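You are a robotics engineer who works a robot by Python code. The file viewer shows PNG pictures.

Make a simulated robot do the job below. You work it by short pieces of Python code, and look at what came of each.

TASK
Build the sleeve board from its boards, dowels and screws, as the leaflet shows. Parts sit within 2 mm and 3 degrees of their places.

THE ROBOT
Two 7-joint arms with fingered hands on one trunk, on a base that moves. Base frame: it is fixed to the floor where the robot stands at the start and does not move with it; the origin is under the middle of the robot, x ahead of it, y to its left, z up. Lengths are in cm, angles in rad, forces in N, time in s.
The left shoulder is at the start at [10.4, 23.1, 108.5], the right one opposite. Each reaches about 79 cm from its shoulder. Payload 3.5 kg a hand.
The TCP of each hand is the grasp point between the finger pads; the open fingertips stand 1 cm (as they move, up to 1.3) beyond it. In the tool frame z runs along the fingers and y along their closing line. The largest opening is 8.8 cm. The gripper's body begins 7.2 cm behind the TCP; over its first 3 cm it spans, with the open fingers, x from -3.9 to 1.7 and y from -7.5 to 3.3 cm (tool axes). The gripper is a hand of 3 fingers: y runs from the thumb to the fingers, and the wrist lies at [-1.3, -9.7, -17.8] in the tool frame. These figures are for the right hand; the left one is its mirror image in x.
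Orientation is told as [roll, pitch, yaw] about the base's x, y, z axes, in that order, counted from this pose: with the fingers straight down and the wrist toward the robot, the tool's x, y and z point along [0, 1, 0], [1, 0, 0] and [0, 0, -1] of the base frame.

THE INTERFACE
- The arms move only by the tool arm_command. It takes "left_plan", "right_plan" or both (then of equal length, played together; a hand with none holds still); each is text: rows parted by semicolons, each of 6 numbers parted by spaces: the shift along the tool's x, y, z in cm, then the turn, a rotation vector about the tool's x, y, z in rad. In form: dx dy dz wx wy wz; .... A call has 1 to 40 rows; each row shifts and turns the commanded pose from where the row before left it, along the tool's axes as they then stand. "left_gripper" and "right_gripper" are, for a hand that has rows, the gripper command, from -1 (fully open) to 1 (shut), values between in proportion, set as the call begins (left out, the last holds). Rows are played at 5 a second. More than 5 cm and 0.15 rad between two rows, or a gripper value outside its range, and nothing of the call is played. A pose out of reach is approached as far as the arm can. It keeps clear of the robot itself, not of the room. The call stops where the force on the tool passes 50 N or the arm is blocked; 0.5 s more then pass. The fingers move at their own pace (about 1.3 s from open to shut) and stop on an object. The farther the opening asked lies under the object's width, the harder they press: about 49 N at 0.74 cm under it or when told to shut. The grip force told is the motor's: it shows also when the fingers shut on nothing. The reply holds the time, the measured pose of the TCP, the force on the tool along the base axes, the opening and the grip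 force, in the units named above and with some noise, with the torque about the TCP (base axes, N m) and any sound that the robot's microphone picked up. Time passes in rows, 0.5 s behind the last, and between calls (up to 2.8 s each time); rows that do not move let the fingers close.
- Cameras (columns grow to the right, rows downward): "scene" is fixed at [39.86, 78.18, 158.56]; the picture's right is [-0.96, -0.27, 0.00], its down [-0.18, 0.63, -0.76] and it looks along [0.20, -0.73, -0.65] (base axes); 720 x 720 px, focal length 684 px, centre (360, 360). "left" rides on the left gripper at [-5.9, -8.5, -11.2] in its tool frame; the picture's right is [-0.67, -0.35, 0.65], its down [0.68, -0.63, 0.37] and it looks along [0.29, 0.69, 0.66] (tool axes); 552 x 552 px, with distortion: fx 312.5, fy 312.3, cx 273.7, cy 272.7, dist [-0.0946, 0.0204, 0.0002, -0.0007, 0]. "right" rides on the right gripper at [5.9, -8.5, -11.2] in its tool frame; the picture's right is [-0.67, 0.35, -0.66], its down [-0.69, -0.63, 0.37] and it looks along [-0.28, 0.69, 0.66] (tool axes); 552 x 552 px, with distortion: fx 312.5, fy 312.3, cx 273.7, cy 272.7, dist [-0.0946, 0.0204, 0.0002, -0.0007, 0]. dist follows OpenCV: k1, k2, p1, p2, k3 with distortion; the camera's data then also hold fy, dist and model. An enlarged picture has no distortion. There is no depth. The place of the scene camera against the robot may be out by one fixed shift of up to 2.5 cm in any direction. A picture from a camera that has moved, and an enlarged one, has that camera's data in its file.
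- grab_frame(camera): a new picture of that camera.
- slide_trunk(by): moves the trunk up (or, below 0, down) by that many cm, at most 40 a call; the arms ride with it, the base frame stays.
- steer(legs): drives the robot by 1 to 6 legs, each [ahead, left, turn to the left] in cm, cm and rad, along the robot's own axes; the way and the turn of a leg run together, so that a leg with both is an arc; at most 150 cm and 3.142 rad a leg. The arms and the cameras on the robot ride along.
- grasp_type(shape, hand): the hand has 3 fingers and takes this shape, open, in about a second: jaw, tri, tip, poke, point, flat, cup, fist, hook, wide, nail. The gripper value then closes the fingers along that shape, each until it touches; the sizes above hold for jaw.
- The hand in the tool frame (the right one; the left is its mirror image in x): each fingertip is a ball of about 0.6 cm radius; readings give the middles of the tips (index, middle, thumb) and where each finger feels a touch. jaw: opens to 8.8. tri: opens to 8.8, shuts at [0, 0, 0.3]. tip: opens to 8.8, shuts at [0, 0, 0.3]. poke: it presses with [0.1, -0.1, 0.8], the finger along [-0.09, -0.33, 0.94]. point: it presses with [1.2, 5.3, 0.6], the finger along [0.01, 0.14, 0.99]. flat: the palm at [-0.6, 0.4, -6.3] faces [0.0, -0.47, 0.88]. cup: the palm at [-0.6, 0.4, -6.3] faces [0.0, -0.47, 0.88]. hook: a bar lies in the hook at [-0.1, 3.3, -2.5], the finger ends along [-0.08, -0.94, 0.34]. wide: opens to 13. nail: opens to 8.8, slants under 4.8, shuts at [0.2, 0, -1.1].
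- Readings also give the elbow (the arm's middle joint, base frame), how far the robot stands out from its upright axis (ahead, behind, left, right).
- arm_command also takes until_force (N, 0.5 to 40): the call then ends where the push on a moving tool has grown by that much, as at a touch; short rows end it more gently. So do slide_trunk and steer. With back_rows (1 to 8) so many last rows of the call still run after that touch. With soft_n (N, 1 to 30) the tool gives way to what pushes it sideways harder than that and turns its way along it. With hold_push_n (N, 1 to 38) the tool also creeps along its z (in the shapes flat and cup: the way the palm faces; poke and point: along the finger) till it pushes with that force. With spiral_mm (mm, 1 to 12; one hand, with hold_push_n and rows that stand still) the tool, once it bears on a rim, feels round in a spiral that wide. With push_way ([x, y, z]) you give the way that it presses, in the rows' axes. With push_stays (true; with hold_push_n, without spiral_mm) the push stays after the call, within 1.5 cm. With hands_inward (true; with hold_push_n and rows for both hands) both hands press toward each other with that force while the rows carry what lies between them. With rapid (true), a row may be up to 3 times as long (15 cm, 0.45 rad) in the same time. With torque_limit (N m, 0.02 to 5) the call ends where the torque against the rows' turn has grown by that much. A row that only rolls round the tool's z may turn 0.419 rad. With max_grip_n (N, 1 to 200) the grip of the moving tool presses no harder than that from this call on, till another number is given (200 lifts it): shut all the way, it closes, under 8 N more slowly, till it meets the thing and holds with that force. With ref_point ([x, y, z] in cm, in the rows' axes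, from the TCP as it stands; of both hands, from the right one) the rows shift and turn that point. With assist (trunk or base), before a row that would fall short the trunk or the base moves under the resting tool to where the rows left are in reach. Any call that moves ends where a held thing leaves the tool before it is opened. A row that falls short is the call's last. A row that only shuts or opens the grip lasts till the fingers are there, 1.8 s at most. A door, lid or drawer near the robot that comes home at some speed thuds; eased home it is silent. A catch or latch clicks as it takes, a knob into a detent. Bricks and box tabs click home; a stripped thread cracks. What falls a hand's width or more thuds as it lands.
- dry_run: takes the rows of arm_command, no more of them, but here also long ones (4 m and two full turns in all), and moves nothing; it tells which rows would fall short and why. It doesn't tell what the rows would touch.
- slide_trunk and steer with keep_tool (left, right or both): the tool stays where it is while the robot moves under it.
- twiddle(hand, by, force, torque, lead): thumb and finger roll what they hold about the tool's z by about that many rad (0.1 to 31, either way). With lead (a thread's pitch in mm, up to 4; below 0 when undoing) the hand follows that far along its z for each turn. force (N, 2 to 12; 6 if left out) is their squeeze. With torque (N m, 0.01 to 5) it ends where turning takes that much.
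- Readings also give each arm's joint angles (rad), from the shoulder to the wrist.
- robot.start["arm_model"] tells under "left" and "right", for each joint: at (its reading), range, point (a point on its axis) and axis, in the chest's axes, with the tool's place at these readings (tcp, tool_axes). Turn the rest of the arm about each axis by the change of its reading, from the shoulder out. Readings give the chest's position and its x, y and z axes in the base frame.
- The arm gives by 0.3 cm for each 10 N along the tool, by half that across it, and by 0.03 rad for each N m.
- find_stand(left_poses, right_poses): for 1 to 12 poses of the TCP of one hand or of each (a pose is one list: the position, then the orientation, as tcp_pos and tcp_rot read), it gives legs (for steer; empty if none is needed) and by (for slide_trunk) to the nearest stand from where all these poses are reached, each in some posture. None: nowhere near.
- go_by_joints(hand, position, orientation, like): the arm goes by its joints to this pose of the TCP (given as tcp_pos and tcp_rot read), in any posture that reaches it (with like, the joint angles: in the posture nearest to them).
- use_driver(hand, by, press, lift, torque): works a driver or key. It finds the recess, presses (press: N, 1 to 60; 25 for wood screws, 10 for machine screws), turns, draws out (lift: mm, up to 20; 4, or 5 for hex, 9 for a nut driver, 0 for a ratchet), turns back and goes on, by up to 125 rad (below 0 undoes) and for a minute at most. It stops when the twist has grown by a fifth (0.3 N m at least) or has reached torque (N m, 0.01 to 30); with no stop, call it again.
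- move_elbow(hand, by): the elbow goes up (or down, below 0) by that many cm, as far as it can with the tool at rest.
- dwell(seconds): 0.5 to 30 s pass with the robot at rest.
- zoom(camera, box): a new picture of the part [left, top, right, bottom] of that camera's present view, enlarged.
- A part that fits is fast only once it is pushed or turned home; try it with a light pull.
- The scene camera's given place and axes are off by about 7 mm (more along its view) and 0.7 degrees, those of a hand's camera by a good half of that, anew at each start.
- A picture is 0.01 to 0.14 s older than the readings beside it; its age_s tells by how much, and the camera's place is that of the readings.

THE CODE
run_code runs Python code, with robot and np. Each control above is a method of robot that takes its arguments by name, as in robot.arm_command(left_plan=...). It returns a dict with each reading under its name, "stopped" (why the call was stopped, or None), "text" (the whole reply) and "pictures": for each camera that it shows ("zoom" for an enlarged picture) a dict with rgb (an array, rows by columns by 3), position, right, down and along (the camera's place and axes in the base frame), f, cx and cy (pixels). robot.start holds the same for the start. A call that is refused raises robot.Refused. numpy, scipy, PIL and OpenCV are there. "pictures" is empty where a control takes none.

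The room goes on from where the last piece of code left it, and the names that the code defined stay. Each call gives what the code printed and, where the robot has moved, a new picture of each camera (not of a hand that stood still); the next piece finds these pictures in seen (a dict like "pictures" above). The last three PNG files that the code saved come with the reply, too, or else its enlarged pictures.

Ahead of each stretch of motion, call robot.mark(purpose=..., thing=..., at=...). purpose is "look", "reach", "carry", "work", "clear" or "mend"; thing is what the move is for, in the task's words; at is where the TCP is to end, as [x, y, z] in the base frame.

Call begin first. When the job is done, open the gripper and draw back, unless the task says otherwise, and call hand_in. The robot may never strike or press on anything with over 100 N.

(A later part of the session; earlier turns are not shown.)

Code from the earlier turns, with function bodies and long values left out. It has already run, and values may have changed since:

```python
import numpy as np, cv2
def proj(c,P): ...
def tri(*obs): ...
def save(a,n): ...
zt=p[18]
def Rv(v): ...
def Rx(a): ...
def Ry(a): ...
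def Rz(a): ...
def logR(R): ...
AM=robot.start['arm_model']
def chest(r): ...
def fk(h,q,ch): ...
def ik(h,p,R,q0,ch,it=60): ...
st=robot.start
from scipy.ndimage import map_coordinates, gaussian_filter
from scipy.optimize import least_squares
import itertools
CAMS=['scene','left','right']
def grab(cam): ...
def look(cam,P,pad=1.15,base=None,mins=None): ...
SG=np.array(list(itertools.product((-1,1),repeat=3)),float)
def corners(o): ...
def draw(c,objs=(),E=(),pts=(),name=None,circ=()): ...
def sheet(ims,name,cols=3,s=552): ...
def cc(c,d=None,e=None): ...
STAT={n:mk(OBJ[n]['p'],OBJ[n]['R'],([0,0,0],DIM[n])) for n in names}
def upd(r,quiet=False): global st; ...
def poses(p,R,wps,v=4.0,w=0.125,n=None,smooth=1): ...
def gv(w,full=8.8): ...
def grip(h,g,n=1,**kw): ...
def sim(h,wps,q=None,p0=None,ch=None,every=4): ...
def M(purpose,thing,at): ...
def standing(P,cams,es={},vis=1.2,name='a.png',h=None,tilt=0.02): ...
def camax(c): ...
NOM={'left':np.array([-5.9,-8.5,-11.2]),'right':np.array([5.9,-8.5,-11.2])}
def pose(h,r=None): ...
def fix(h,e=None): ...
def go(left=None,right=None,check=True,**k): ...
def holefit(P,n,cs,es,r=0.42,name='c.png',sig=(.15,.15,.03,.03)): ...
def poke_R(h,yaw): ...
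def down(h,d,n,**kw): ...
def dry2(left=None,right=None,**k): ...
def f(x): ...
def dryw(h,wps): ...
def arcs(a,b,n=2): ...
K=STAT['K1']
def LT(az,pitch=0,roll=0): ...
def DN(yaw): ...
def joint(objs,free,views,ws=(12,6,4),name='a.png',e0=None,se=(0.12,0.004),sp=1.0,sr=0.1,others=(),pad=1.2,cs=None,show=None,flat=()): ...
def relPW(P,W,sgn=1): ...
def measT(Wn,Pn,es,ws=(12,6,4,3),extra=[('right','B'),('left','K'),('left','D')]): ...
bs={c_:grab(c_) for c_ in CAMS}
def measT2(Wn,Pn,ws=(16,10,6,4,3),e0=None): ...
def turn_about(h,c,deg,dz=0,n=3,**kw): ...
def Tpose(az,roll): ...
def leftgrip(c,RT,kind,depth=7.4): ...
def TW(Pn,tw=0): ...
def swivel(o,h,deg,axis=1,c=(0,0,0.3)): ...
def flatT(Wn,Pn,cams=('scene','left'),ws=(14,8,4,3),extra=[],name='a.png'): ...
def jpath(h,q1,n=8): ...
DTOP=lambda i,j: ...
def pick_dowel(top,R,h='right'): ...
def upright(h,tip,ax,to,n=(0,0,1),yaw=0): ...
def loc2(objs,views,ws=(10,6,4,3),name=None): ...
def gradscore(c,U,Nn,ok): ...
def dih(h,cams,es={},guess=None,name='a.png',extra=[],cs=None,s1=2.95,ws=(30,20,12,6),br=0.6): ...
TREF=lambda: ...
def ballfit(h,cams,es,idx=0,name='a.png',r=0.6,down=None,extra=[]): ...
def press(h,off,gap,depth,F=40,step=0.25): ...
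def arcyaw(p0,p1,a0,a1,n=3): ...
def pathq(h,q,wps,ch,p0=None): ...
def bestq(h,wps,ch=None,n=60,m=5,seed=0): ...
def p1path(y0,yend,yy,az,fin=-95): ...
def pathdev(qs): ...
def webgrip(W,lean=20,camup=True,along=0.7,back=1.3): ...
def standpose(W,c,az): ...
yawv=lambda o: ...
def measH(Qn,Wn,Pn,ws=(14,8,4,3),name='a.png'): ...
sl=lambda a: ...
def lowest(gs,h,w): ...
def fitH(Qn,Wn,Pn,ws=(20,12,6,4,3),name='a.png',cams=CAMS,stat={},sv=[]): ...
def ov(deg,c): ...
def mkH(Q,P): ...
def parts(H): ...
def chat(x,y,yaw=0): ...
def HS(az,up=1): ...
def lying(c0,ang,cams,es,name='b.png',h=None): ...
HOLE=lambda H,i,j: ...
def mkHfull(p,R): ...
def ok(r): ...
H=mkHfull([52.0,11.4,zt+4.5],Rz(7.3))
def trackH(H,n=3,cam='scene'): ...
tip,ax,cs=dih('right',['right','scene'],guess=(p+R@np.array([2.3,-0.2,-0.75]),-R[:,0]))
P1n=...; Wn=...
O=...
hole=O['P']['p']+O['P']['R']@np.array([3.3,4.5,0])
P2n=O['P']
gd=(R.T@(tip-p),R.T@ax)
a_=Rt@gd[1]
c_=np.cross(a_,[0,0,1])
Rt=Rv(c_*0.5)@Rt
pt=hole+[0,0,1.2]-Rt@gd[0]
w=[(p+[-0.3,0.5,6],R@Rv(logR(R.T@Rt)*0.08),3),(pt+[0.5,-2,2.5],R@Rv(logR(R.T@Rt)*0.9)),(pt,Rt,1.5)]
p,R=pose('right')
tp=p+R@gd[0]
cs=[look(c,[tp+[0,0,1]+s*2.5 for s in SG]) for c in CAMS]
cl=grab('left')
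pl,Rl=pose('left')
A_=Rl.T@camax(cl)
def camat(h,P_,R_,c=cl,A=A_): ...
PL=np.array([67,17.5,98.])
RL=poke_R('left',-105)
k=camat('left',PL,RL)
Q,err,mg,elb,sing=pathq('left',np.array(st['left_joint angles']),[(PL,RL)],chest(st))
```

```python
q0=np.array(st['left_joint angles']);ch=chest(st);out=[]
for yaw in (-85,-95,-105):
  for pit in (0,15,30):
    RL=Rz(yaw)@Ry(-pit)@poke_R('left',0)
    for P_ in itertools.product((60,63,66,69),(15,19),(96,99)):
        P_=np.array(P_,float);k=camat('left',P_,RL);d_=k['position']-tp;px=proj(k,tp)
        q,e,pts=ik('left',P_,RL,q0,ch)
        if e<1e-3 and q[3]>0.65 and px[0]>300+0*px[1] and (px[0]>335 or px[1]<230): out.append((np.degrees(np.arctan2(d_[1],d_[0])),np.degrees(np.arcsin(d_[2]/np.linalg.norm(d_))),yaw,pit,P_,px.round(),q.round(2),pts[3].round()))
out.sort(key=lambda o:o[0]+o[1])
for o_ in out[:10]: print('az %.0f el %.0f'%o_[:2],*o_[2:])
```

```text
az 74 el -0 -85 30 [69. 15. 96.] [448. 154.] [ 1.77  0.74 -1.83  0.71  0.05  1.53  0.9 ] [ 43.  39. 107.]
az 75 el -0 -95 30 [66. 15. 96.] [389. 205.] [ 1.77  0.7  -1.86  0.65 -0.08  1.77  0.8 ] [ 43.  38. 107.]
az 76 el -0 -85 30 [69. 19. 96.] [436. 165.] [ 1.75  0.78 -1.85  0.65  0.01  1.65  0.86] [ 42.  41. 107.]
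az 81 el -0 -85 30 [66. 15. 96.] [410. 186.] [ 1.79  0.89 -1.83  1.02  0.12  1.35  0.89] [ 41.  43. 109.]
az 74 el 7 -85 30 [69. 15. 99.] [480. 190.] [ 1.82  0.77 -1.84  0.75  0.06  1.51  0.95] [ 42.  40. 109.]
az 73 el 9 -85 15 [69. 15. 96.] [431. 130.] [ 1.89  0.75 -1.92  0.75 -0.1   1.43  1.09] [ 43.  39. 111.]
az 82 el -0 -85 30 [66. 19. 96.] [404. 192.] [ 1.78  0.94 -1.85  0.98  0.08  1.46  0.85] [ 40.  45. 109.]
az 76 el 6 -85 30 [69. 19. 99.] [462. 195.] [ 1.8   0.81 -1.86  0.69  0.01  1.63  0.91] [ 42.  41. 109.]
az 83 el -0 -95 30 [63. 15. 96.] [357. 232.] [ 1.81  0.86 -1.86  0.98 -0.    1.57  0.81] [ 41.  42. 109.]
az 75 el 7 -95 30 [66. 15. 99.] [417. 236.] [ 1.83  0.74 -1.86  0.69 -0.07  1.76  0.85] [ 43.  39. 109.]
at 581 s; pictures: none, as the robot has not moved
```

```python
hole=P2n['p']+P2n['R']@np.array([-3.3,4.5,0]);hole[2]=zt+9;print(hole)
p,R=pose('right');q=np.array(st['right_joint angles'])
for da in (0,-10,-20):
    R2=Rz(da)@R;pt=hole+[0,0,1.3]-R2@gd[0];w=[(pt,R2),(pt-[0,0,1.8],R2)]
    Q,err,mg,elb,sing=pathq('right',q,w,ch);print(da,err,round(mg,2),Q[-1].round(2),fk('right',Q[-1],ch)[2][[3,5]].round(),dryw('right',w))
tp=hole+[0,0,1.3];out=[]
for yaw in (-85,-95,-105,-115):
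  for pit in (0,10,20):
    RL=Rz(yaw)@Ry(-pit)@poke_R('left',0)
    for P_ in itertools.product((54,57,60,63),(13,16,19),(99,101)):
        P_=np.array(P_,float);k=camat('left',P_,RL);d_=k['position']-tp;px=proj(k,tp)
        q,e,pts=ik('left',P_,RL,q0,ch)
        if e<1e-3 and q[3]>0.65 and px[0]>300+0*px[1] and (px[0]>335 or px[1]<230): out.append((np.degrees(np.arctan2(d_[1],d_[0])),np.degrees(np.arcsin(d_[2]/np.linalg.norm(d_))),yaw,pit,P_,px.round(),q.round(2),pts[3].round()))
out.sort(key=lambda o:o[0]+o[1])
for o_ in out[:14]: print('az %.0f el %.0f'%o_[:2],*o_[2:])
```

```text
[49.574  5.446 96.175]
0 5.10723021014365e-05 0.16 [ 1.37  0.44 -1.25  2.29  0.73 -2.7   0.96] [[ 41. -19.  94.]
 [ 30.   7. 100.]] every row is in reach
-10 0.00010220010962209918 0.04 [ 1.22  0.26 -1.12  2.17  0.59 -2.82  0.84] [[ 38. -15.  89.]
 [ 31.  11. 100.]] every row is in reach
-20 5.9002984231086235e-05 0.04 [ 1.13  0.1  -1.03  2.03  0.35 -2.81  0.68] [[ 36. -11.  86.]
 [ 32.  14. 100.]] every row is in reach
az 61 el 12 -105 20 [63. 13. 99.] [416. 199.] [ 1.92  0.69 -1.9   0.72 -0.26  1.85  0.86] [ 43.  37. 111.]
az 62 el 12 -115 20 [60. 13. 99.] [366. 239.] [ 1.93  0.67 -1.9   0.72 -0.39  2.04  0.72] [ 43.  36. 111.]
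az 64 el 11 -105 20 [63. 16. 99.] [398. 205.] [ 1.91  0.74 -1.92  0.71 -0.3   1.92  0.81] [ 43.  38. 111.]
az 65 el 11 -115 20 [60. 16. 99.] [349. 245.] [ 1.92  0.72 -1.92  0.73 -0.43  2.12  0.66] [ 43.  38. 111.]
az 67 el 10 -105 20 [63. 19. 99.] [383. 210.] [ 1.89  0.78 -1.93  0.68 -0.35  2.02  0.75] [ 42.  40. 111.]
az 67 el 10 -115 20 [60. 19. 99.] [336. 249.] [ 1.9   0.76 -1.93  0.71 -0.49  2.21  0.59] [ 42.  39. 111.]
az 61 el 16 -105 20 [ 63.  13. 101.] [432. 219.] [ 1.95  0.7  -1.9   0.71 -0.26  1.86  0.88] [ 43.  37. 112.]
az 61 el 17 -105 10 [63. 13. 99.] [400. 179.] [ 2.    0.7  -1.95  0.76 -0.34  1.78  0.95] [ 43.  36. 113.]
az 62 el 16 -115 20 [ 60.  13. 101.] [382. 258.] [ 1.96  0.68 -1.9   0.72 -0.39  2.06  0.74] [ 43.  36. 112.]
az 66 el 12 -95 20 [63. 13. 99.] [446. 182.] [ 1.95  0.86 -1.9   1.03 -0.07  1.45  1.01] [ 41.  41. 113.]
az 64 el 14 -105 20 [ 63.  16. 101.] [412. 223.] [ 1.94  0.75 -1.92  0.71 -0.3   1.94  0.83] [ 42.  38. 112.]
az 62 el 17 -115 10 [60. 13. 99.] [350. 220.] [ 2.01  0.69 -1.94  0.79 -0.45  1.94  0.81] [ 43.  36. 114.]
az 64 el 16 -105 10 [63. 16. 99.] [380. 183.] [ 1.99  0.75 -1.96  0.76 -0.38  1.84  0.9 ] [ 42.  38. 113.]
az 65 el 15 -115 20 [ 60.  16. 101.] [364. 262.] [ 1.95  0.73 -1.91  0.73 -0.44  2.13  0.68] [ 43.  38. 112.]
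at 581 s; pictures: scene
```

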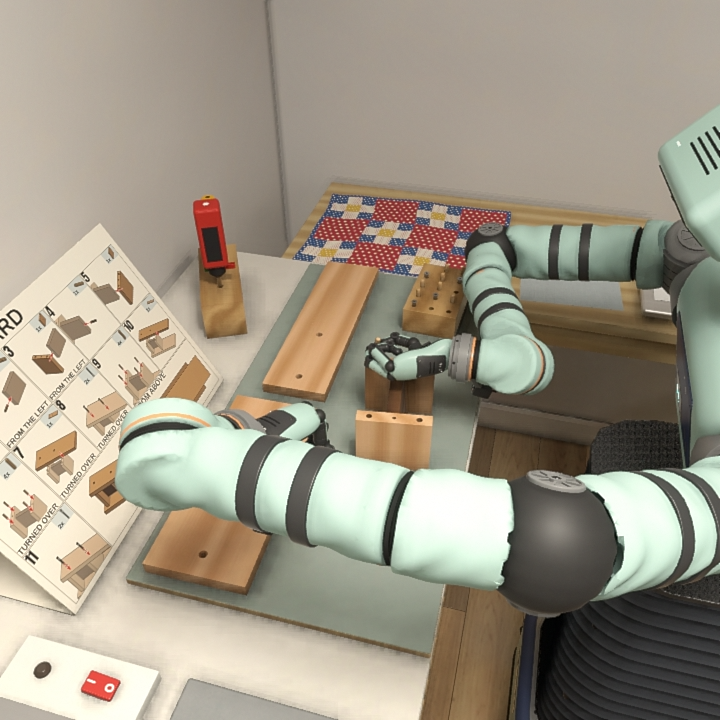

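```python
def swing(h,P_,R_,q,zs,ch=None):
    """postures along the self-motion, for elbow heights zs"""
    ch=ch or chest(st);rg=np.array(AM[h]['range']);out=[]
    for z in zs:
        def f(q):
            P,Q,pts,_=fk(h,q,ch);return np.r_[(P_-P),30*logR(R_@Q.T),0.3*(pts[3][2]-z)]
        s=least_squares(f,np.clip(q,rg[:,0]+.02,rg[:,1]-.02),bounds=(rg[:,0]+.01,rg[:,1]-.01));q=s.x
        print('   ',q.round(2),'elb',fk(h,q,ch)[2][3].round(),'err %.2f'%np.linalg.norm(s.fun[:6]),'marg %.2f'%np.minimum(q-rg[:,0],rg[:,1]-q).min())
q=np.array(st['right_joint angles'])
for nm,hl in (('P near',hole),('Q near',P1n['p']+[-3.26,-0.48,4.5])):
  for da in (0,15,30):
    R2=Rz(da)@R;print(nm,da);swing('right',hl+[0,0,-0.3]-R2@gd[0],R2,q,(98,102))
```

```text
P near 0
    [ 1.48  0.47 -1.33  2.3   0.97 -2.85  1.22] elb [ 42. -19.  98.] err 0.07 marg 0.01
    [ 1.58  0.51 -1.4   2.3   1.07 -2.85  1.35] elb [ 43. -19. 101.] err 0.66 marg 0.01
P near 15
    [ 1.42  0.65 -1.31  2.44  0.47 -2.18  0.71] elb [ 41. -24.  98.] err 0.00 marg 0.07
    [ 1.57  0.68 -1.43  2.44  0.57 -2.25  0.9 ] elb [ 42. -24. 102.] err 0.00 marg 0.07
P near 30
    [ 1.32  0.85 -1.23  2.5   0.2  -1.59  0.41] elb [ 38. -30.  98.] err 0.27 marg 0.01
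    [ 1.47  0.89 -1.38  2.5   0.22 -1.64  0.58] elb [ 40. -30. 102.] err 0.34 marg 0.01
Q near 0
    [ 1.55  0.1  -1.31  1.94  0.93 -2.85  1.18] elb [41. -8. 97.] err 0.31 marg 0.01
    [ 1.64  0.14 -1.36  1.94  1.05 -2.85  1.3 ] elb [ 42.  -8. 100.] err 1.03 marg 0.01
Q near 15
    [ 1.55  0.26 -1.35  2.13  0.6  -2.36  0.83] elb [ 42. -12.  98.] err 0.00 marg 0.38
    [ 1.69  0.29 -1.44  2.13  0.76 -2.42  1.03] elb [ 43. -12. 102.] err 0.00 marg 0.38
Q near 30
    [ 1.5   0.44 -1.33  2.26  0.34 -1.87  0.54] elb [ 42. -18.  98.] err 0.00 marg 0.25
    [ 1.64  0.47 -1.44  2.27  0.41 -1.92  0.71] elb [ 43. -17. 102.] err 0.00 marg 0.25
at 581 s; pictures: none, as the robot has not moved
```

```python
hole=P1n['p']+P1n['R']@np.array([-3.3,4.5,0]);hole[2]=zt+9;print(hole)
p,R=pose('right');R2=Rz(15)@R;pt=hole+[0,0,1.4]-R2@gd[0];tp=hole+[0,0,1.4]
w=[((p+pt)/2+[0,0,0.8],Rz(10)@R),(pt,R2,2)]
sim('right',w+[(pt-[0,0,1.8],R2)],every=2)
RL=Rz(-105)@Ry(-10)@poke_R('left',0);PL=np.array([59,22,99.5]);k=camat('left',PL,RL);d_=k['position']-tp
print(k['position'],proj(k,tp),np.degrees(np.arctan2(d_[1],d_[0])),np.degrees(np.arcsin(d_[2]/np.linalg.norm(d_))))
sim('left',[(PL,RL)],every=9);print(dry2([(PL,RL)],None)[:60])
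```

```text
[47.945 16.525 96.175]
0 [ 54.3   9.1 100.3] q [ 1.6   0.49 -1.31  2.16  0.71 -2.35  0.89] elb [ 43. -18. 102.] wr [ 34.   9. 102.] err 0.000
2 [ 51.4  13.  100.3] q [ 1.63  0.39 -1.32  2.17  0.7  -2.36  0.88] elb [ 43. -15. 101.] wr [ 31.  11. 102.] err 0.000
4 [49.2 15.7 99.9] q [ 1.62  0.3  -1.33  2.15  0.7  -2.4   0.89] elb [ 43. -12. 100.] wr [ 29.  13. 102.] err 0.000
5 [48.6 16.4 98. ] q [ 1.61  0.28 -1.38  2.13  0.66 -2.39  0.91] elb [ 43. -12. 100.] wr [ 29.  13. 100.] err 0.000
[ 57.553  35.91  105.576] [397.712 204.205] 63.6346015605978 20.293566902524756
0 [ 55.7  31.9 104.6] q [ 2.2   1.2  -2.08  1.11 -0.69  2.06  0.8 ] elb [ 35.  49. 120.] wr [ 63.  46. 118.] err 0.000
3 [59.  22.  99.5] q [ 2.04  1.01 -1.99  1.09 -0.38  1.75  0.88] elb [ 39.  45. 116.] wr [ 66.  38. 110.] err 0.000
every row is in reach
left fingertips at the last pose, as n
at 581 s; pictures: scene
```

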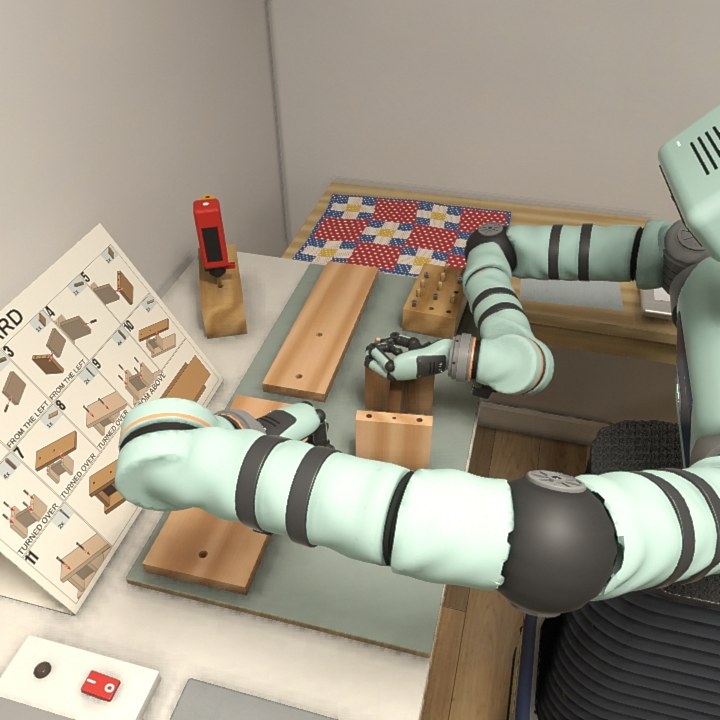

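```python
M('carry','dropped dowel',pt)
ok(go(right=w,left=[(PL,RL)],still=1))
cs=[look(c,[tp+[0,0,0.8]+s*2.2 for s in SG]) for c in CAMS];sheet([draw(c,pts=[tp,hole]) for c in cs],'a.png')
```

```text
rows 8
t 583.8 stopped: None
  left [59.01, 21.68, 99.4] [  -5.8  -29.4 -104. ] F [-0.3, -0.2, -0.2] M [-0.02, -0.02, -0.03] w 0.01 gf 0.0 elb [38.52, 44.96, 116.17] q [ 2.04  1.02 -1.98  1.12 -0.38  1.74  0.9 ]
  right [48.64, 16.32, 99.78] [-88.1  -1.   69.8] F [-0.3, 0.7, 0.7] M [0.03, -0.01, 0.0] w 0.19 gf 5.2 elb [42.43, -11.6, 99.78] q [ 1.61  0.26 -1.33  2.15  0.7  -2.43  0.88]
  | right_touch: [[0.2, 0.27, -0.54], -, [0.12, -0.48, -0.7]]
  | left joints allow a turn about the tool's z of: [0.698, -1.396]
  | right joints allow a turn about the tool's z of: [2.094, -1.745]
  | stops so far: 3
at 584 s; pictures: scene, right, left, a.png
```

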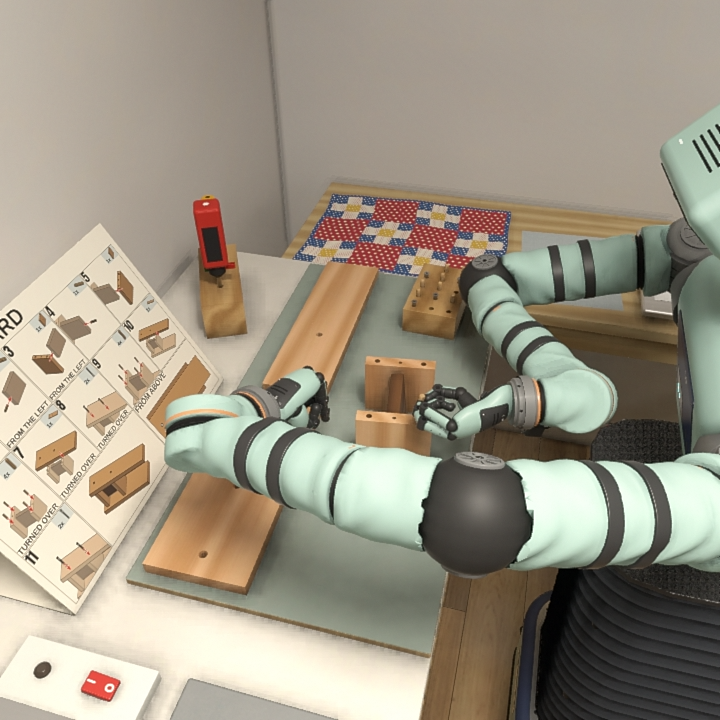

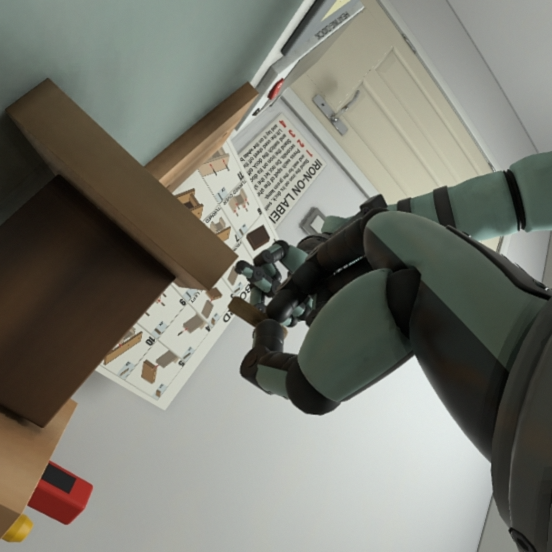

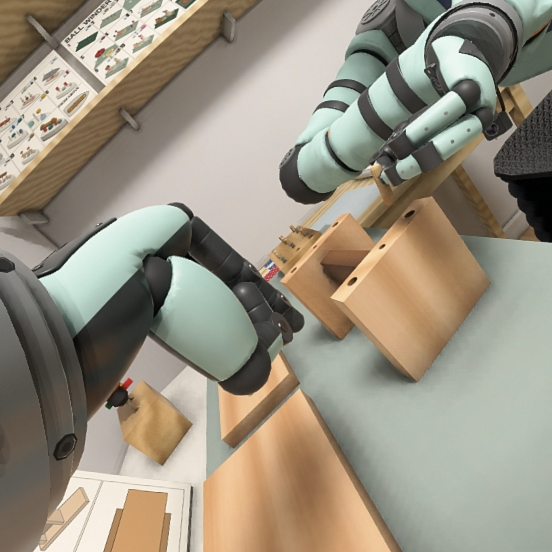

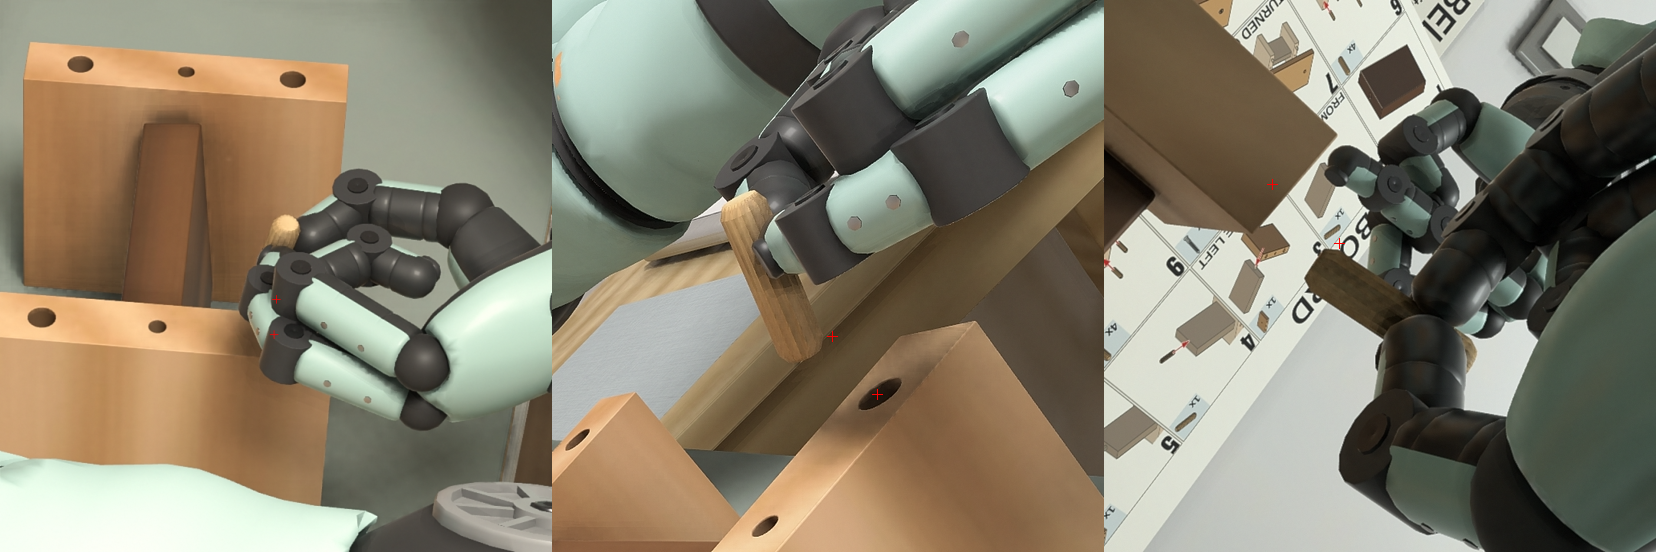

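```python
cl3=cs
O,es=joint({'Q':P1n,'P':P2n,'W':Wn,'B':STAT['B']},[],[('left','Q'),('left','P'),('left','B'),('right','Q'),('right','W')],ws=(12,6,4,3),se=(0.1,0.003),name='b.png',show=['Q'])
kl,kr=cc(cs[1],None,es['left']),cc(cs[2],None,es['right']);f_=cs[1]['rgb'].shape[0]/552
t0,e1=tri((kl,248*f_,355*f_),(kr,214*f_,266*f_));t1,e2=tri((kl,190*f_,200*f_),(cc(cs[0]),287*720/552,222*720/552));print(t0,e1,t1,e2,np.linalg.norm(t1-t0))
fix('right',es['right'])
tip,ax,cs2=dih('right',['left','right','scene'],es,guess=(t0,(t1-t0)/np.linalg.norm(t1-t0)),cs=[cs[1],cs[2],cs[0]],ws=(12,8,5))
```

```text
e left [0.004 0.024 0.026] [-1.6  0.2 -1.2]
 e right [ 0.042 -0.027 -0.051] [ 2.3  1.6 -0.7]
  [('l:Q', 9, 0.14), ('l:P', 8, 0.15), ('l:B', 1, 0.32), ('r:Q', 6, 0.21), ('r:W', 4, 0.37)]
[48.529 16.289 97.66 ] [0.03, 0.03] [ 47.79   16.438 100.455] [0.049, 0.049] 2.8952134377001753
est right [48.578 16.343 99.789] [-88.19  -0.89  70.04] read [48.64, 16.32, 99.78]
dowel tip [48.448 16.263 97.577] axis [-0.222  0.051  0.974] [(76, 108), (49, 108), (47, 108)] in tool [ 2.212 -0.154 -0.025] [-0.966 -0.013 -0.257]
at 584 s; pictures: b.png, a.png
```

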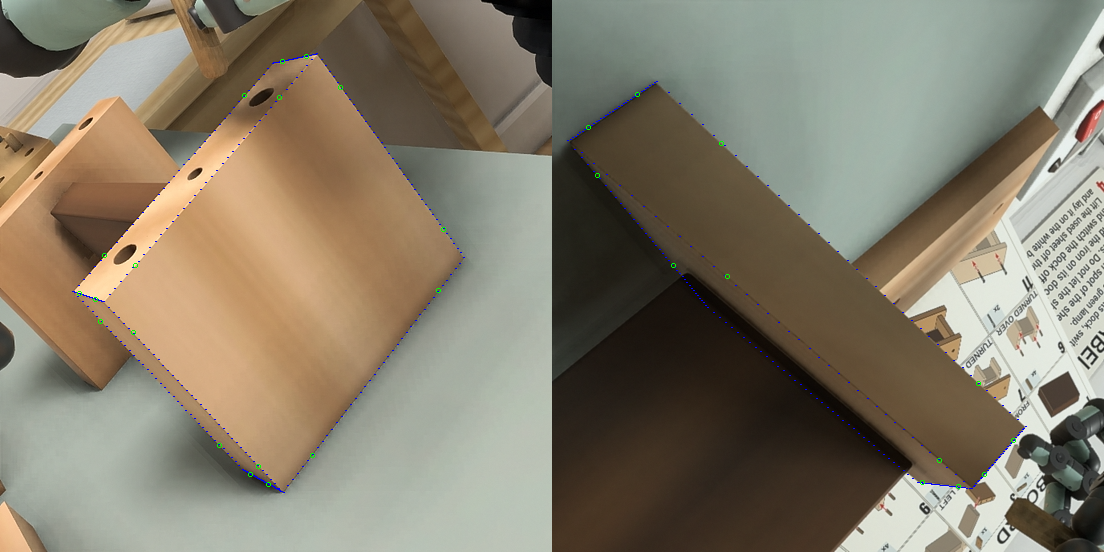

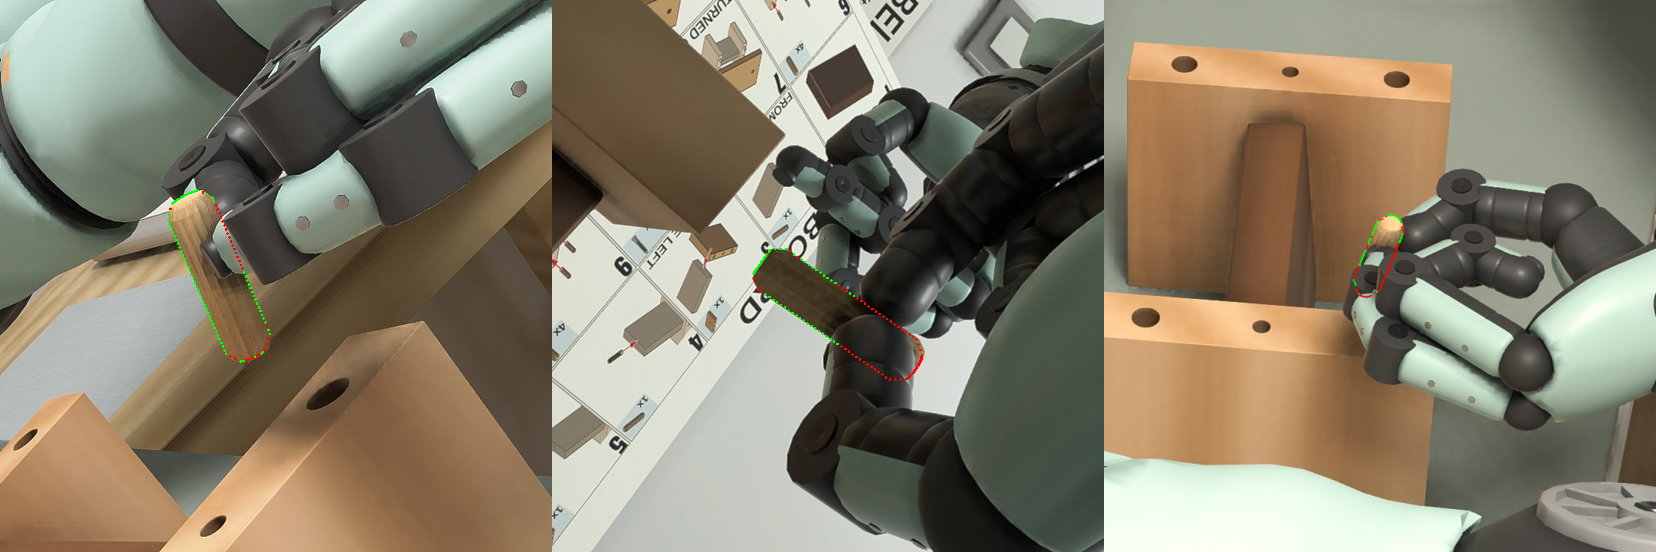

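```python
p1,R1=upright('right',tip,ax,hole+[0,0,0.35])
ok(go(right=[(p1,R1,0.6)],w=0.08,still=1))
es=loc2({'Q':P1n,'P':P2n,'W':Wn},[('left','Q'),('left','P'),('right','Q'),('right','W')]);fix('right',es['right'])
tip,ax,cs2=dih('right',['left','right','scene'],es,guess=(hole+[0,0,0.35],np.array([0,0,1.])),extra=[hole+s*0.6 for s in SG],ws=(20,12,8,5))
hf=holefit(hole,[0,0,1],cs2[:1],es,sig=(.15,.15,.01,.03));print('off',tip-hole,tip-hf)
```

```text
rows 6
t 585.3 stopped: None
  right [48.56, 16.46, 98.71] [-74.9   0.3  69.8] F [0.5, 0.0, 0.3] M [-0.04, -0.02, 0.0] w 0.19 gf 4.7 elb [41.76, -11.42, 98.27] q [ 1.54  0.24 -1.17  2.15  0.86 -2.41  0.87]
  | right_touch: [[0.16, 0.23, -0.53], -, [0.03, -0.56, -0.73]]
  | right joints allow a turn about the tool's z of: [1.92, -1.92]
  | stops so far: 3
 e left [0.005 0.016 0.035] [-1.6  0.4 -0.9]
 e right [ 0.122 -0.076  0.017] [2.2 1.4 0.2]
  [('l:Q', 9, 0.18), ('l:P', 8, 0.14), ('r:Q', 6, 0.23), ('r:W', 4, 0.32)]
est right [48.542 16.513 98.649] [-74.96   0.36  69.86] read [48.56, 16.46, 98.71]
dowel tip [47.932 16.548 96.513] axis [-0.002  0.006  1.   ] [(65, 108), (49, 108), (29, 108)] in tool [ 2.215 -0.164 -0.01 ] [-0.965 -0.001 -0.264]
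hole [47.981 16.615 96.175  0.413] [(44, 48)]
off [-0.013  0.022  0.337] [-0.049 -0.068  0.338]
at 585 s; pictures: scene, right, a.png, c.png
```

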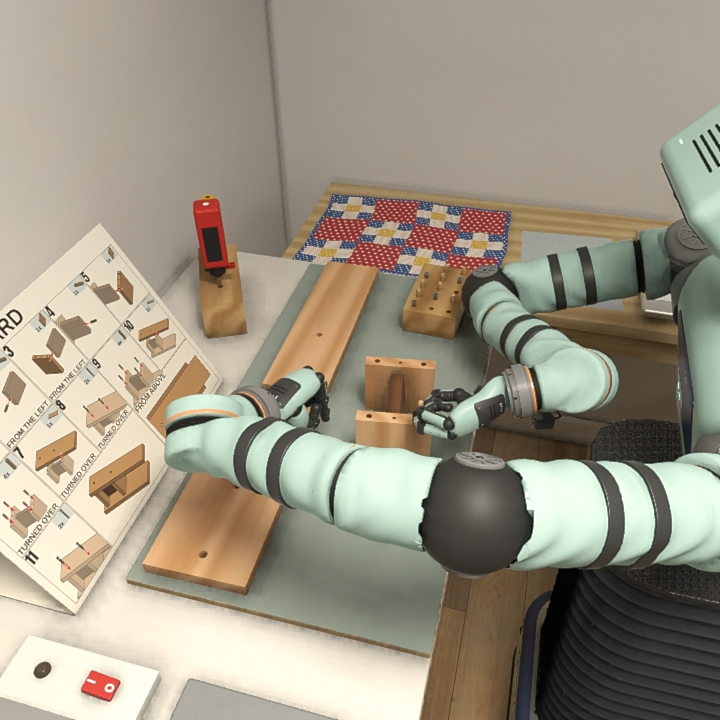

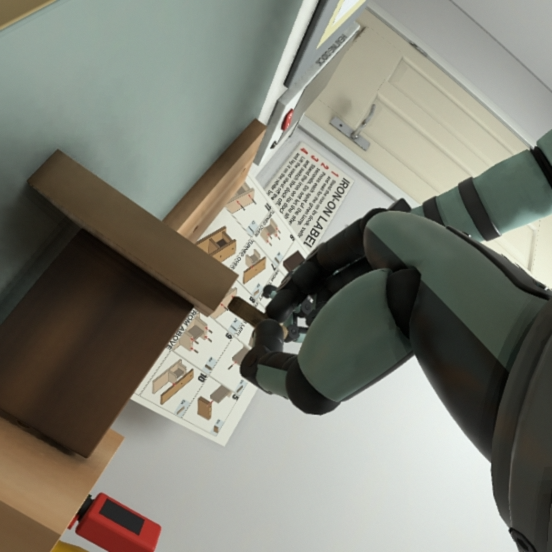

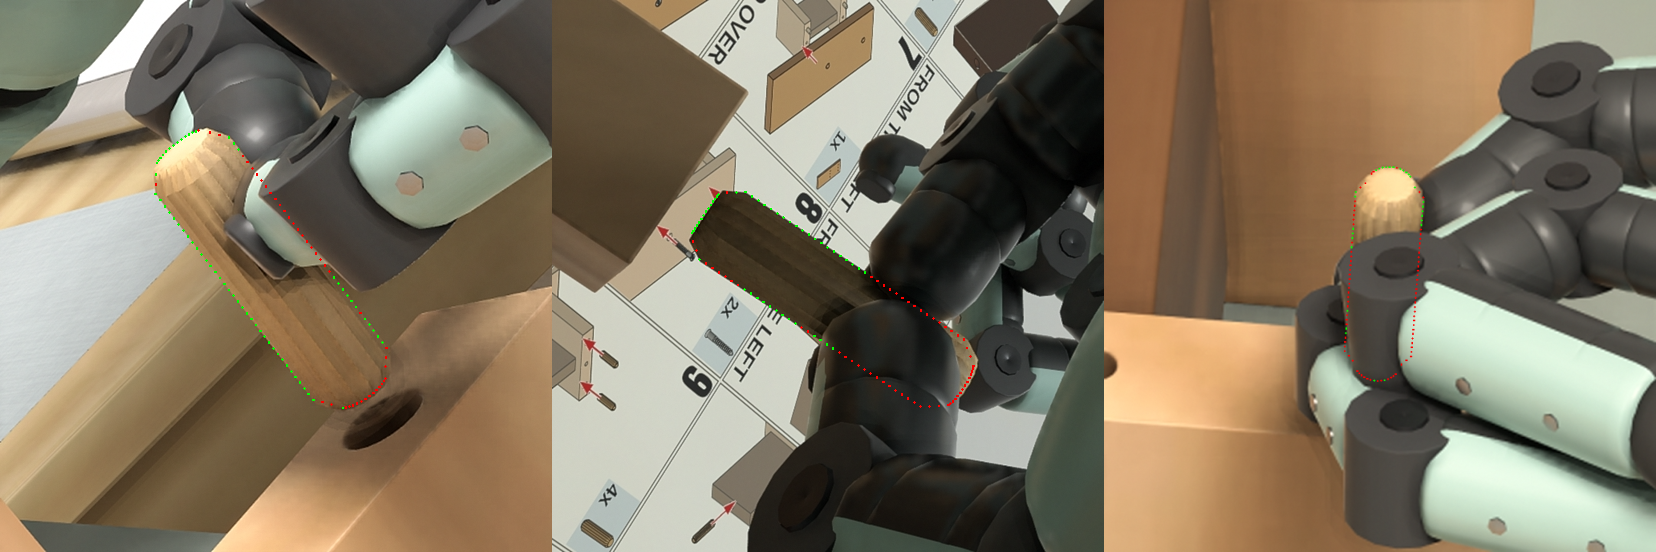

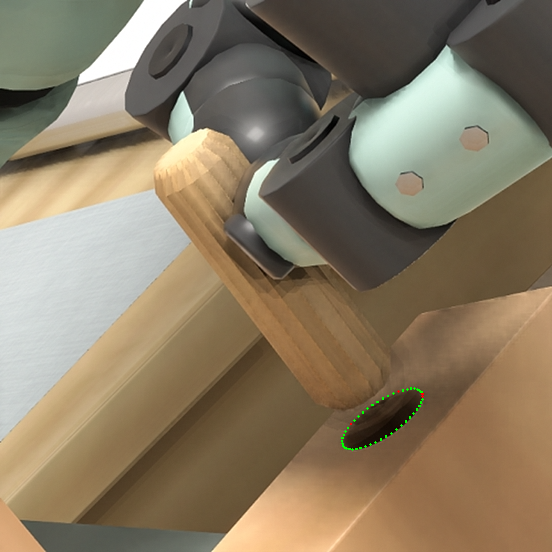

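```python
M('work','dropped dowel',pose('right')[0]-[0,0,0.6]);z0=st['right_tcp_pos'][2]
r=ok(down('right',0.9,9,until_force=2.5));print('went',z0-st['right_tcp_pos'][2])
c=look('left',[hole+[0,0,1.2]+s*1.6 for s in SG]);save(c,'a.png')
```

```text
[48.6, 16.36, 97.9] [-1.1, 0.2, -0.8] [[0.16, 0.23, -0.53], None, [0.03, -0.56, -0.73]] [0.46, 0.22, -1.04] stopped in row 9 (right hand): the force on the tool changed by as much as was asked; the commanded pose now lies on the row's line, as far along as the tool got []
went 0.8099999999999881
at 588 s; pictures: scene, right, a.png
```

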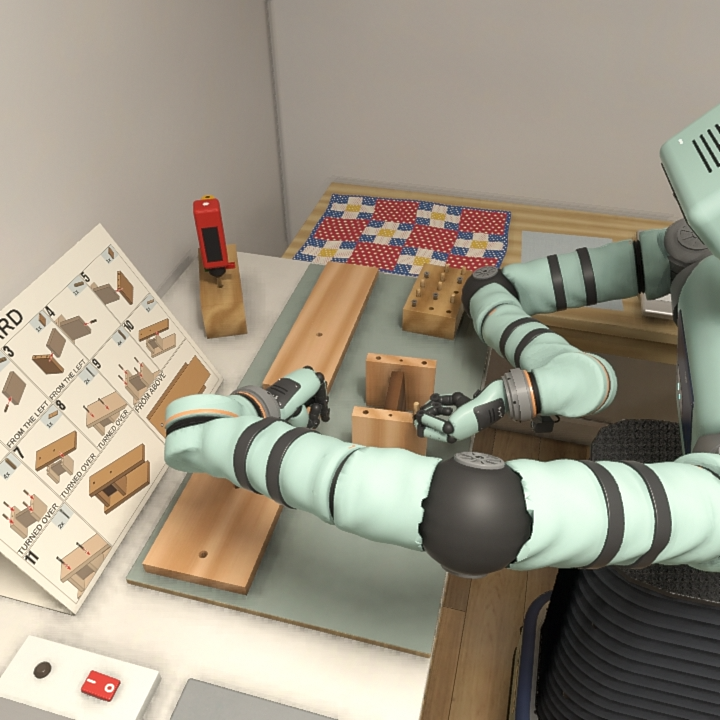

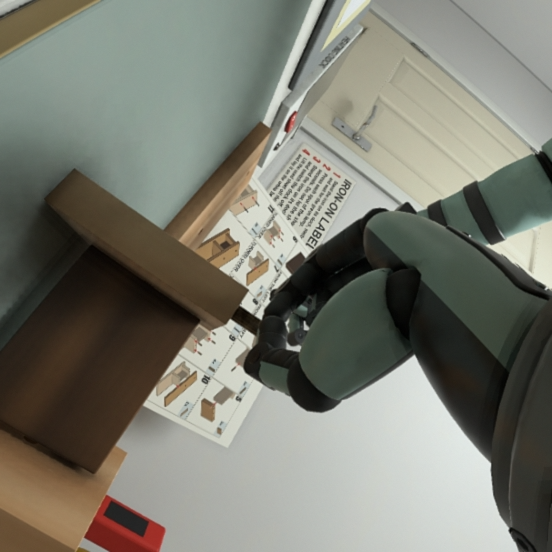

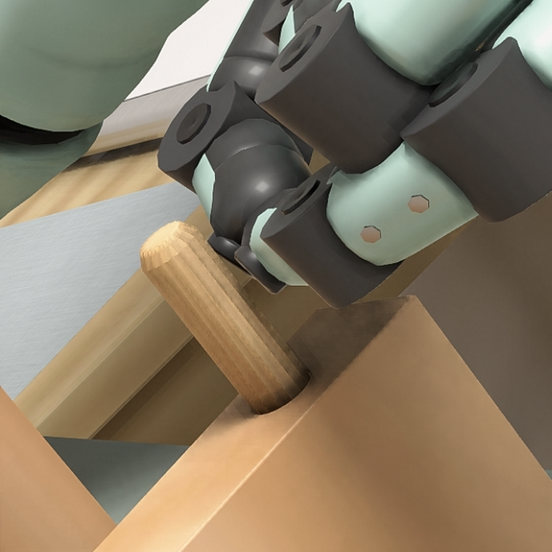

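```python
p,R=pose('right');top=DTOP(-1,1);print(top)
Rp=DN(40);pre=top+[0,0,4.5]
w=[(p-R[:,2]*2.0+[0,0,1.2],R,1.5),([46,10,104],R@Rv(logR(R.T@Rp)*0.3)),(pre+[0,2,3],Rp),(pre,Rp,2)]
for P_,R_ in poses(p,R,w)[::2]: print(P_.round(1),'cam',(P_+R_@NOM['right']).round(1))
Q,err,mg,elb,sing=pathq('right',np.array(st['right_joint angles']),w,chest(st));print(err,mg,elb,Q[-1])
M('reach','dowel',pre)
ok(go(right=w,rg=gv(1.8),max_grip_n=30))
r=upd(robot.grasp_type(shape='tip',hand='right'),True)
grip('right',gv(1.6,7.9),n=1,max_grip_n=30)
```

```text
[ 48.76  -16.818  93.161]
[48.3 16.5 98.1] cam [33.8 12.7 95.4]
[ 46.9  16.1 100. ] cam [32.2 12.7 97.7]
[ 46.3  12.4 102.5] cam [ 31.2  10.2 102.5]
[ 46.3   7.4 103.6] cam [ 31.3   6.2 106.2]
[ 47.    1.2 102.8] cam [ 32.7   0.7 108.1]
[ 47.7  -5.  102. ] cam [ 34.6  -5.4 109.8]
[ 48.4 -11.2 101.1] cam [ 36.9 -11.8 111.2]
[ 48.7 -15.7  99.2] cam [ 38.4 -16.6 110.4]
[ 48.8 -16.8  97.7] cam [ 38.5 -17.8 108.9]
0.0764717801369746 0.029999999999999805 85.93085568761352 [ 1.012 -0.371 -0.341  2.346  0.811 -2.832  0.373]
rows 17
t 592.7 stopped: None
  right [48.92, -16.58, 97.64] [-0.3 -0.2 39.9] F [0.5, 0.1, 0.0] M [-0.01, -0.03, -0.03] w 1.78 gf 0.0 elb [24.08, -43.89, 105.64] q [ 0.89  1.46 -0.2   2.2   2.04 -1.53  0.71]
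  | right joints allow a turn about the tool's z of: [1.571, -1.222]
  | stops so far: 3
t 595.6 stopped: None
  right [48.91, -16.58, 97.65] [-0.3 -0.2 39.9] F [0.0, -0.8, -0.4] M [-0.03, 0.0, 0.0] w 1.61 gf 0.1 elb [24.08, -43.89, 105.64] q [ 0.89  1.46 -0.2   2.2   2.05 -1.53  0.71]
  | right joints allow a turn about the tool's z of: [1.571, -1.222]
  | stops so far: 3
  tips [[0.14, 1.15, 0.25], [-0.73, -0.29, -4.0], [0.09, -1.35, 0.2]]
at 596 s; pictures: scene, right
```

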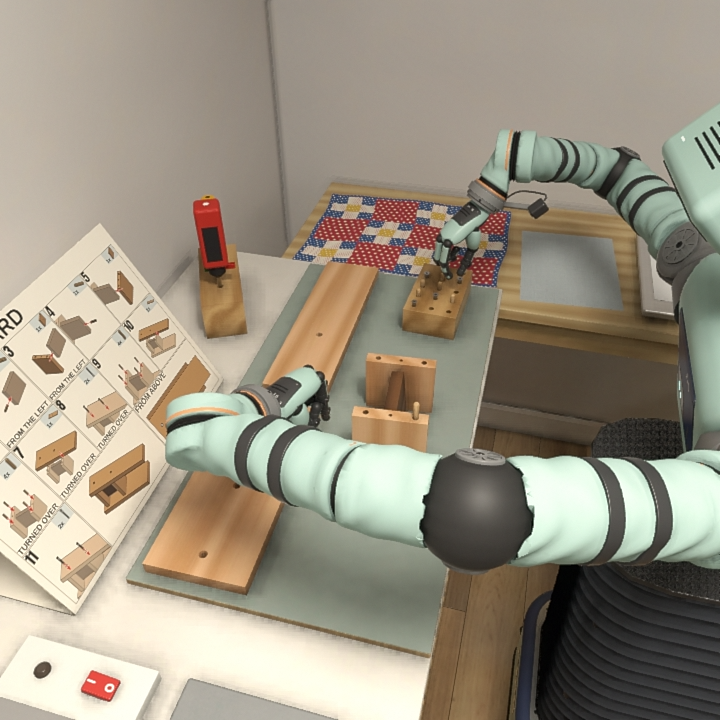

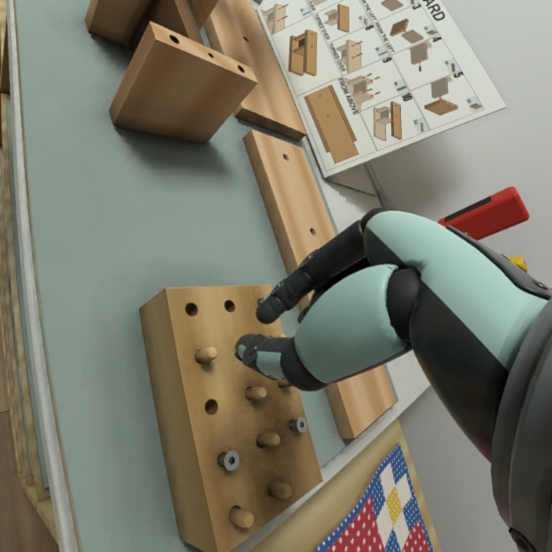

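```python
def rough(Q,P,cam='scene'):
    """coarse flat search of both posts as one rigid body in the scene picture"""
    Hh=mkH(Q,P);L=np.linalg.norm(Q['p']-P['p'])/2;c=look(cam,corners(Hh),1.5,base=bs['scene']);k=cc(c);best=[]
    a0=np.degrees(logR(Hh['R']))[2];Gm=np.linalg.norm(np.stack(np.gradient(gaussian_filter(c['rgb'].astype(np.float32),(2,2,0)),axis=(0,1))),axis=(0,3));Gm=np.sqrt(Gm)
    t=np.linspace(-1,1,14)[:,None];X=np.concatenate([np.array([0,s*L+d,4.5])+t*[5,0,0] for s in (-1,1) for d in (-.9,.9)]+[np.array([d,s*L,4.5])+t[::3]*[0,.9,0] for s in (-1,1) for d in (-5,5)]+[np.array([d,-L+.9,2])+t*[0,0,2.4] for d in (-5,5)])
    for a in a0+np.arange(-14,14.1,1):
        Y=X@Rz(a).T;D=np.array([(dx,dy,0) for dx in np.arange(-1.6,1.61,.1) for dy in np.arange(-1.6,1.61,.1)]);U=proj(k,(Y[None]+D[:,None]+[Hh['p'][0],Hh['p'][1],zt+4.5]).reshape(-1,3))
        s=map_coordinates(Gm,[U[:,1],U[:,0]],order=1).reshape(len(D),-1).mean(1);i=s.argmax();best.append((s[i],a,D[i]))
    s,a,D=max(best,key=lambda b:b[0]);print('rough shift',D,'turn',round(a-a0,1));return Hh['p'],D,a-a0
def moved(os,c,D,da):
    out=[]
    for o_ in os:
        o_=dict(o_);o_['p']=c+D+Rz(da)@(o_['p']-c);o_['R']=Rz(da)@o_['R'];out.append(o_)
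    return out
def refit(cams=CAMS,sv=[('left','B'),('left','T'),('right','T'),('right','K')],ws=(12,8,5,3)):
    global P1n,Wn,P2n,es,H
    Q0,W0,P0=moved([P1n,Wn,P2n],*rough(P1n,P2n))
    P1n,Wn,P2n,es=fitH(Q0,W0,P0,ws=ws,cams=cams,stat={'B':STAT['B'],'T':STAT['T'],'K':K},sv=sv);H=mkH(P1n,P2n)
    print('H',H['p'],np.degrees(logR(H['R'])),'Q,P along web',(Wn['R'].T@(P1n['p']-Wn['p']))[1].round(2),(Wn['R'].T@(P2n['p']-Wn['p']))[1].round(2))
def PH(o,i):
    v=o['R'][:,1]*np.sign(o['R'][2,1]);u=o['R'][:,0]*np.sign(o['R'][0,0]);return o['p']+3.3*i*u+4.5*v
refit()
dt=standing(PH(P1n,-1)+[0,0,2.6],['left','scene'],es,vis=2.2,name='b.png');print(dt[:3]-PH(P1n,-1))
```

```text
rough shift [ 0.3 -0.4  0. ] turn -3.0
Q [51.789 16.676 91.692] d [-0.011  0.036  0.052] drot [ 0.   -0.12  0.08] sd [0.01  0.022 0.021] [0.15 0.08 0.12]
W [52.288 11.243 91.68 ] d [-0.018 -0.033  0.012] drot [ 0.3  -0.43  0.04] sd [0.012 0.037 0.024] [0.31 0.17 0.15]
P [52.825  5.484 91.678] d [-0.023  0.014  0.058] drot [ 0.14 -0.06  0.07] sd [0.009 0.018 0.016] [0.12 0.07 0.11]
 e left [ 0.013 -0.09   0.026] [0.1 1.4 0.4]
 e right [ 0.048 -0.014  0.062] [-0.2  0.6 -1.5]
  [('s:Q', 4, 0.26), ('s:W', 5, 0.27), ('s:P', 5, 0.23), ('l:Q', 9, 0.19), ('l:W', 4, 0.7), ('l:P', 6, 0.2), ('r:Q', 5, 0.21), ('r:W', 4, 0.3), ('r:P', 9, 0.23), ('l:B', 1, 0.41), ('l:T', 6, 0.2), ('r:T', 5, 0.23), ('r:K', 7, 0.35)]
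post spacing 11.240 axis [ 0.092 -0.996 -0.001] twist Q 0.05 web -4.86 P v [-0.001  0.002  1.   ]
H [52.307 11.08  91.685] [ 0.075 -0.064  5.289] Q,P along web -5.46 5.78
dowel top [48.503 16.348 98.876  0.004  0.026] [(53, 74), (65, 74)]
[ 0.007 -0.016  2.689]
at 596 s; pictures: a.png, b.png
```

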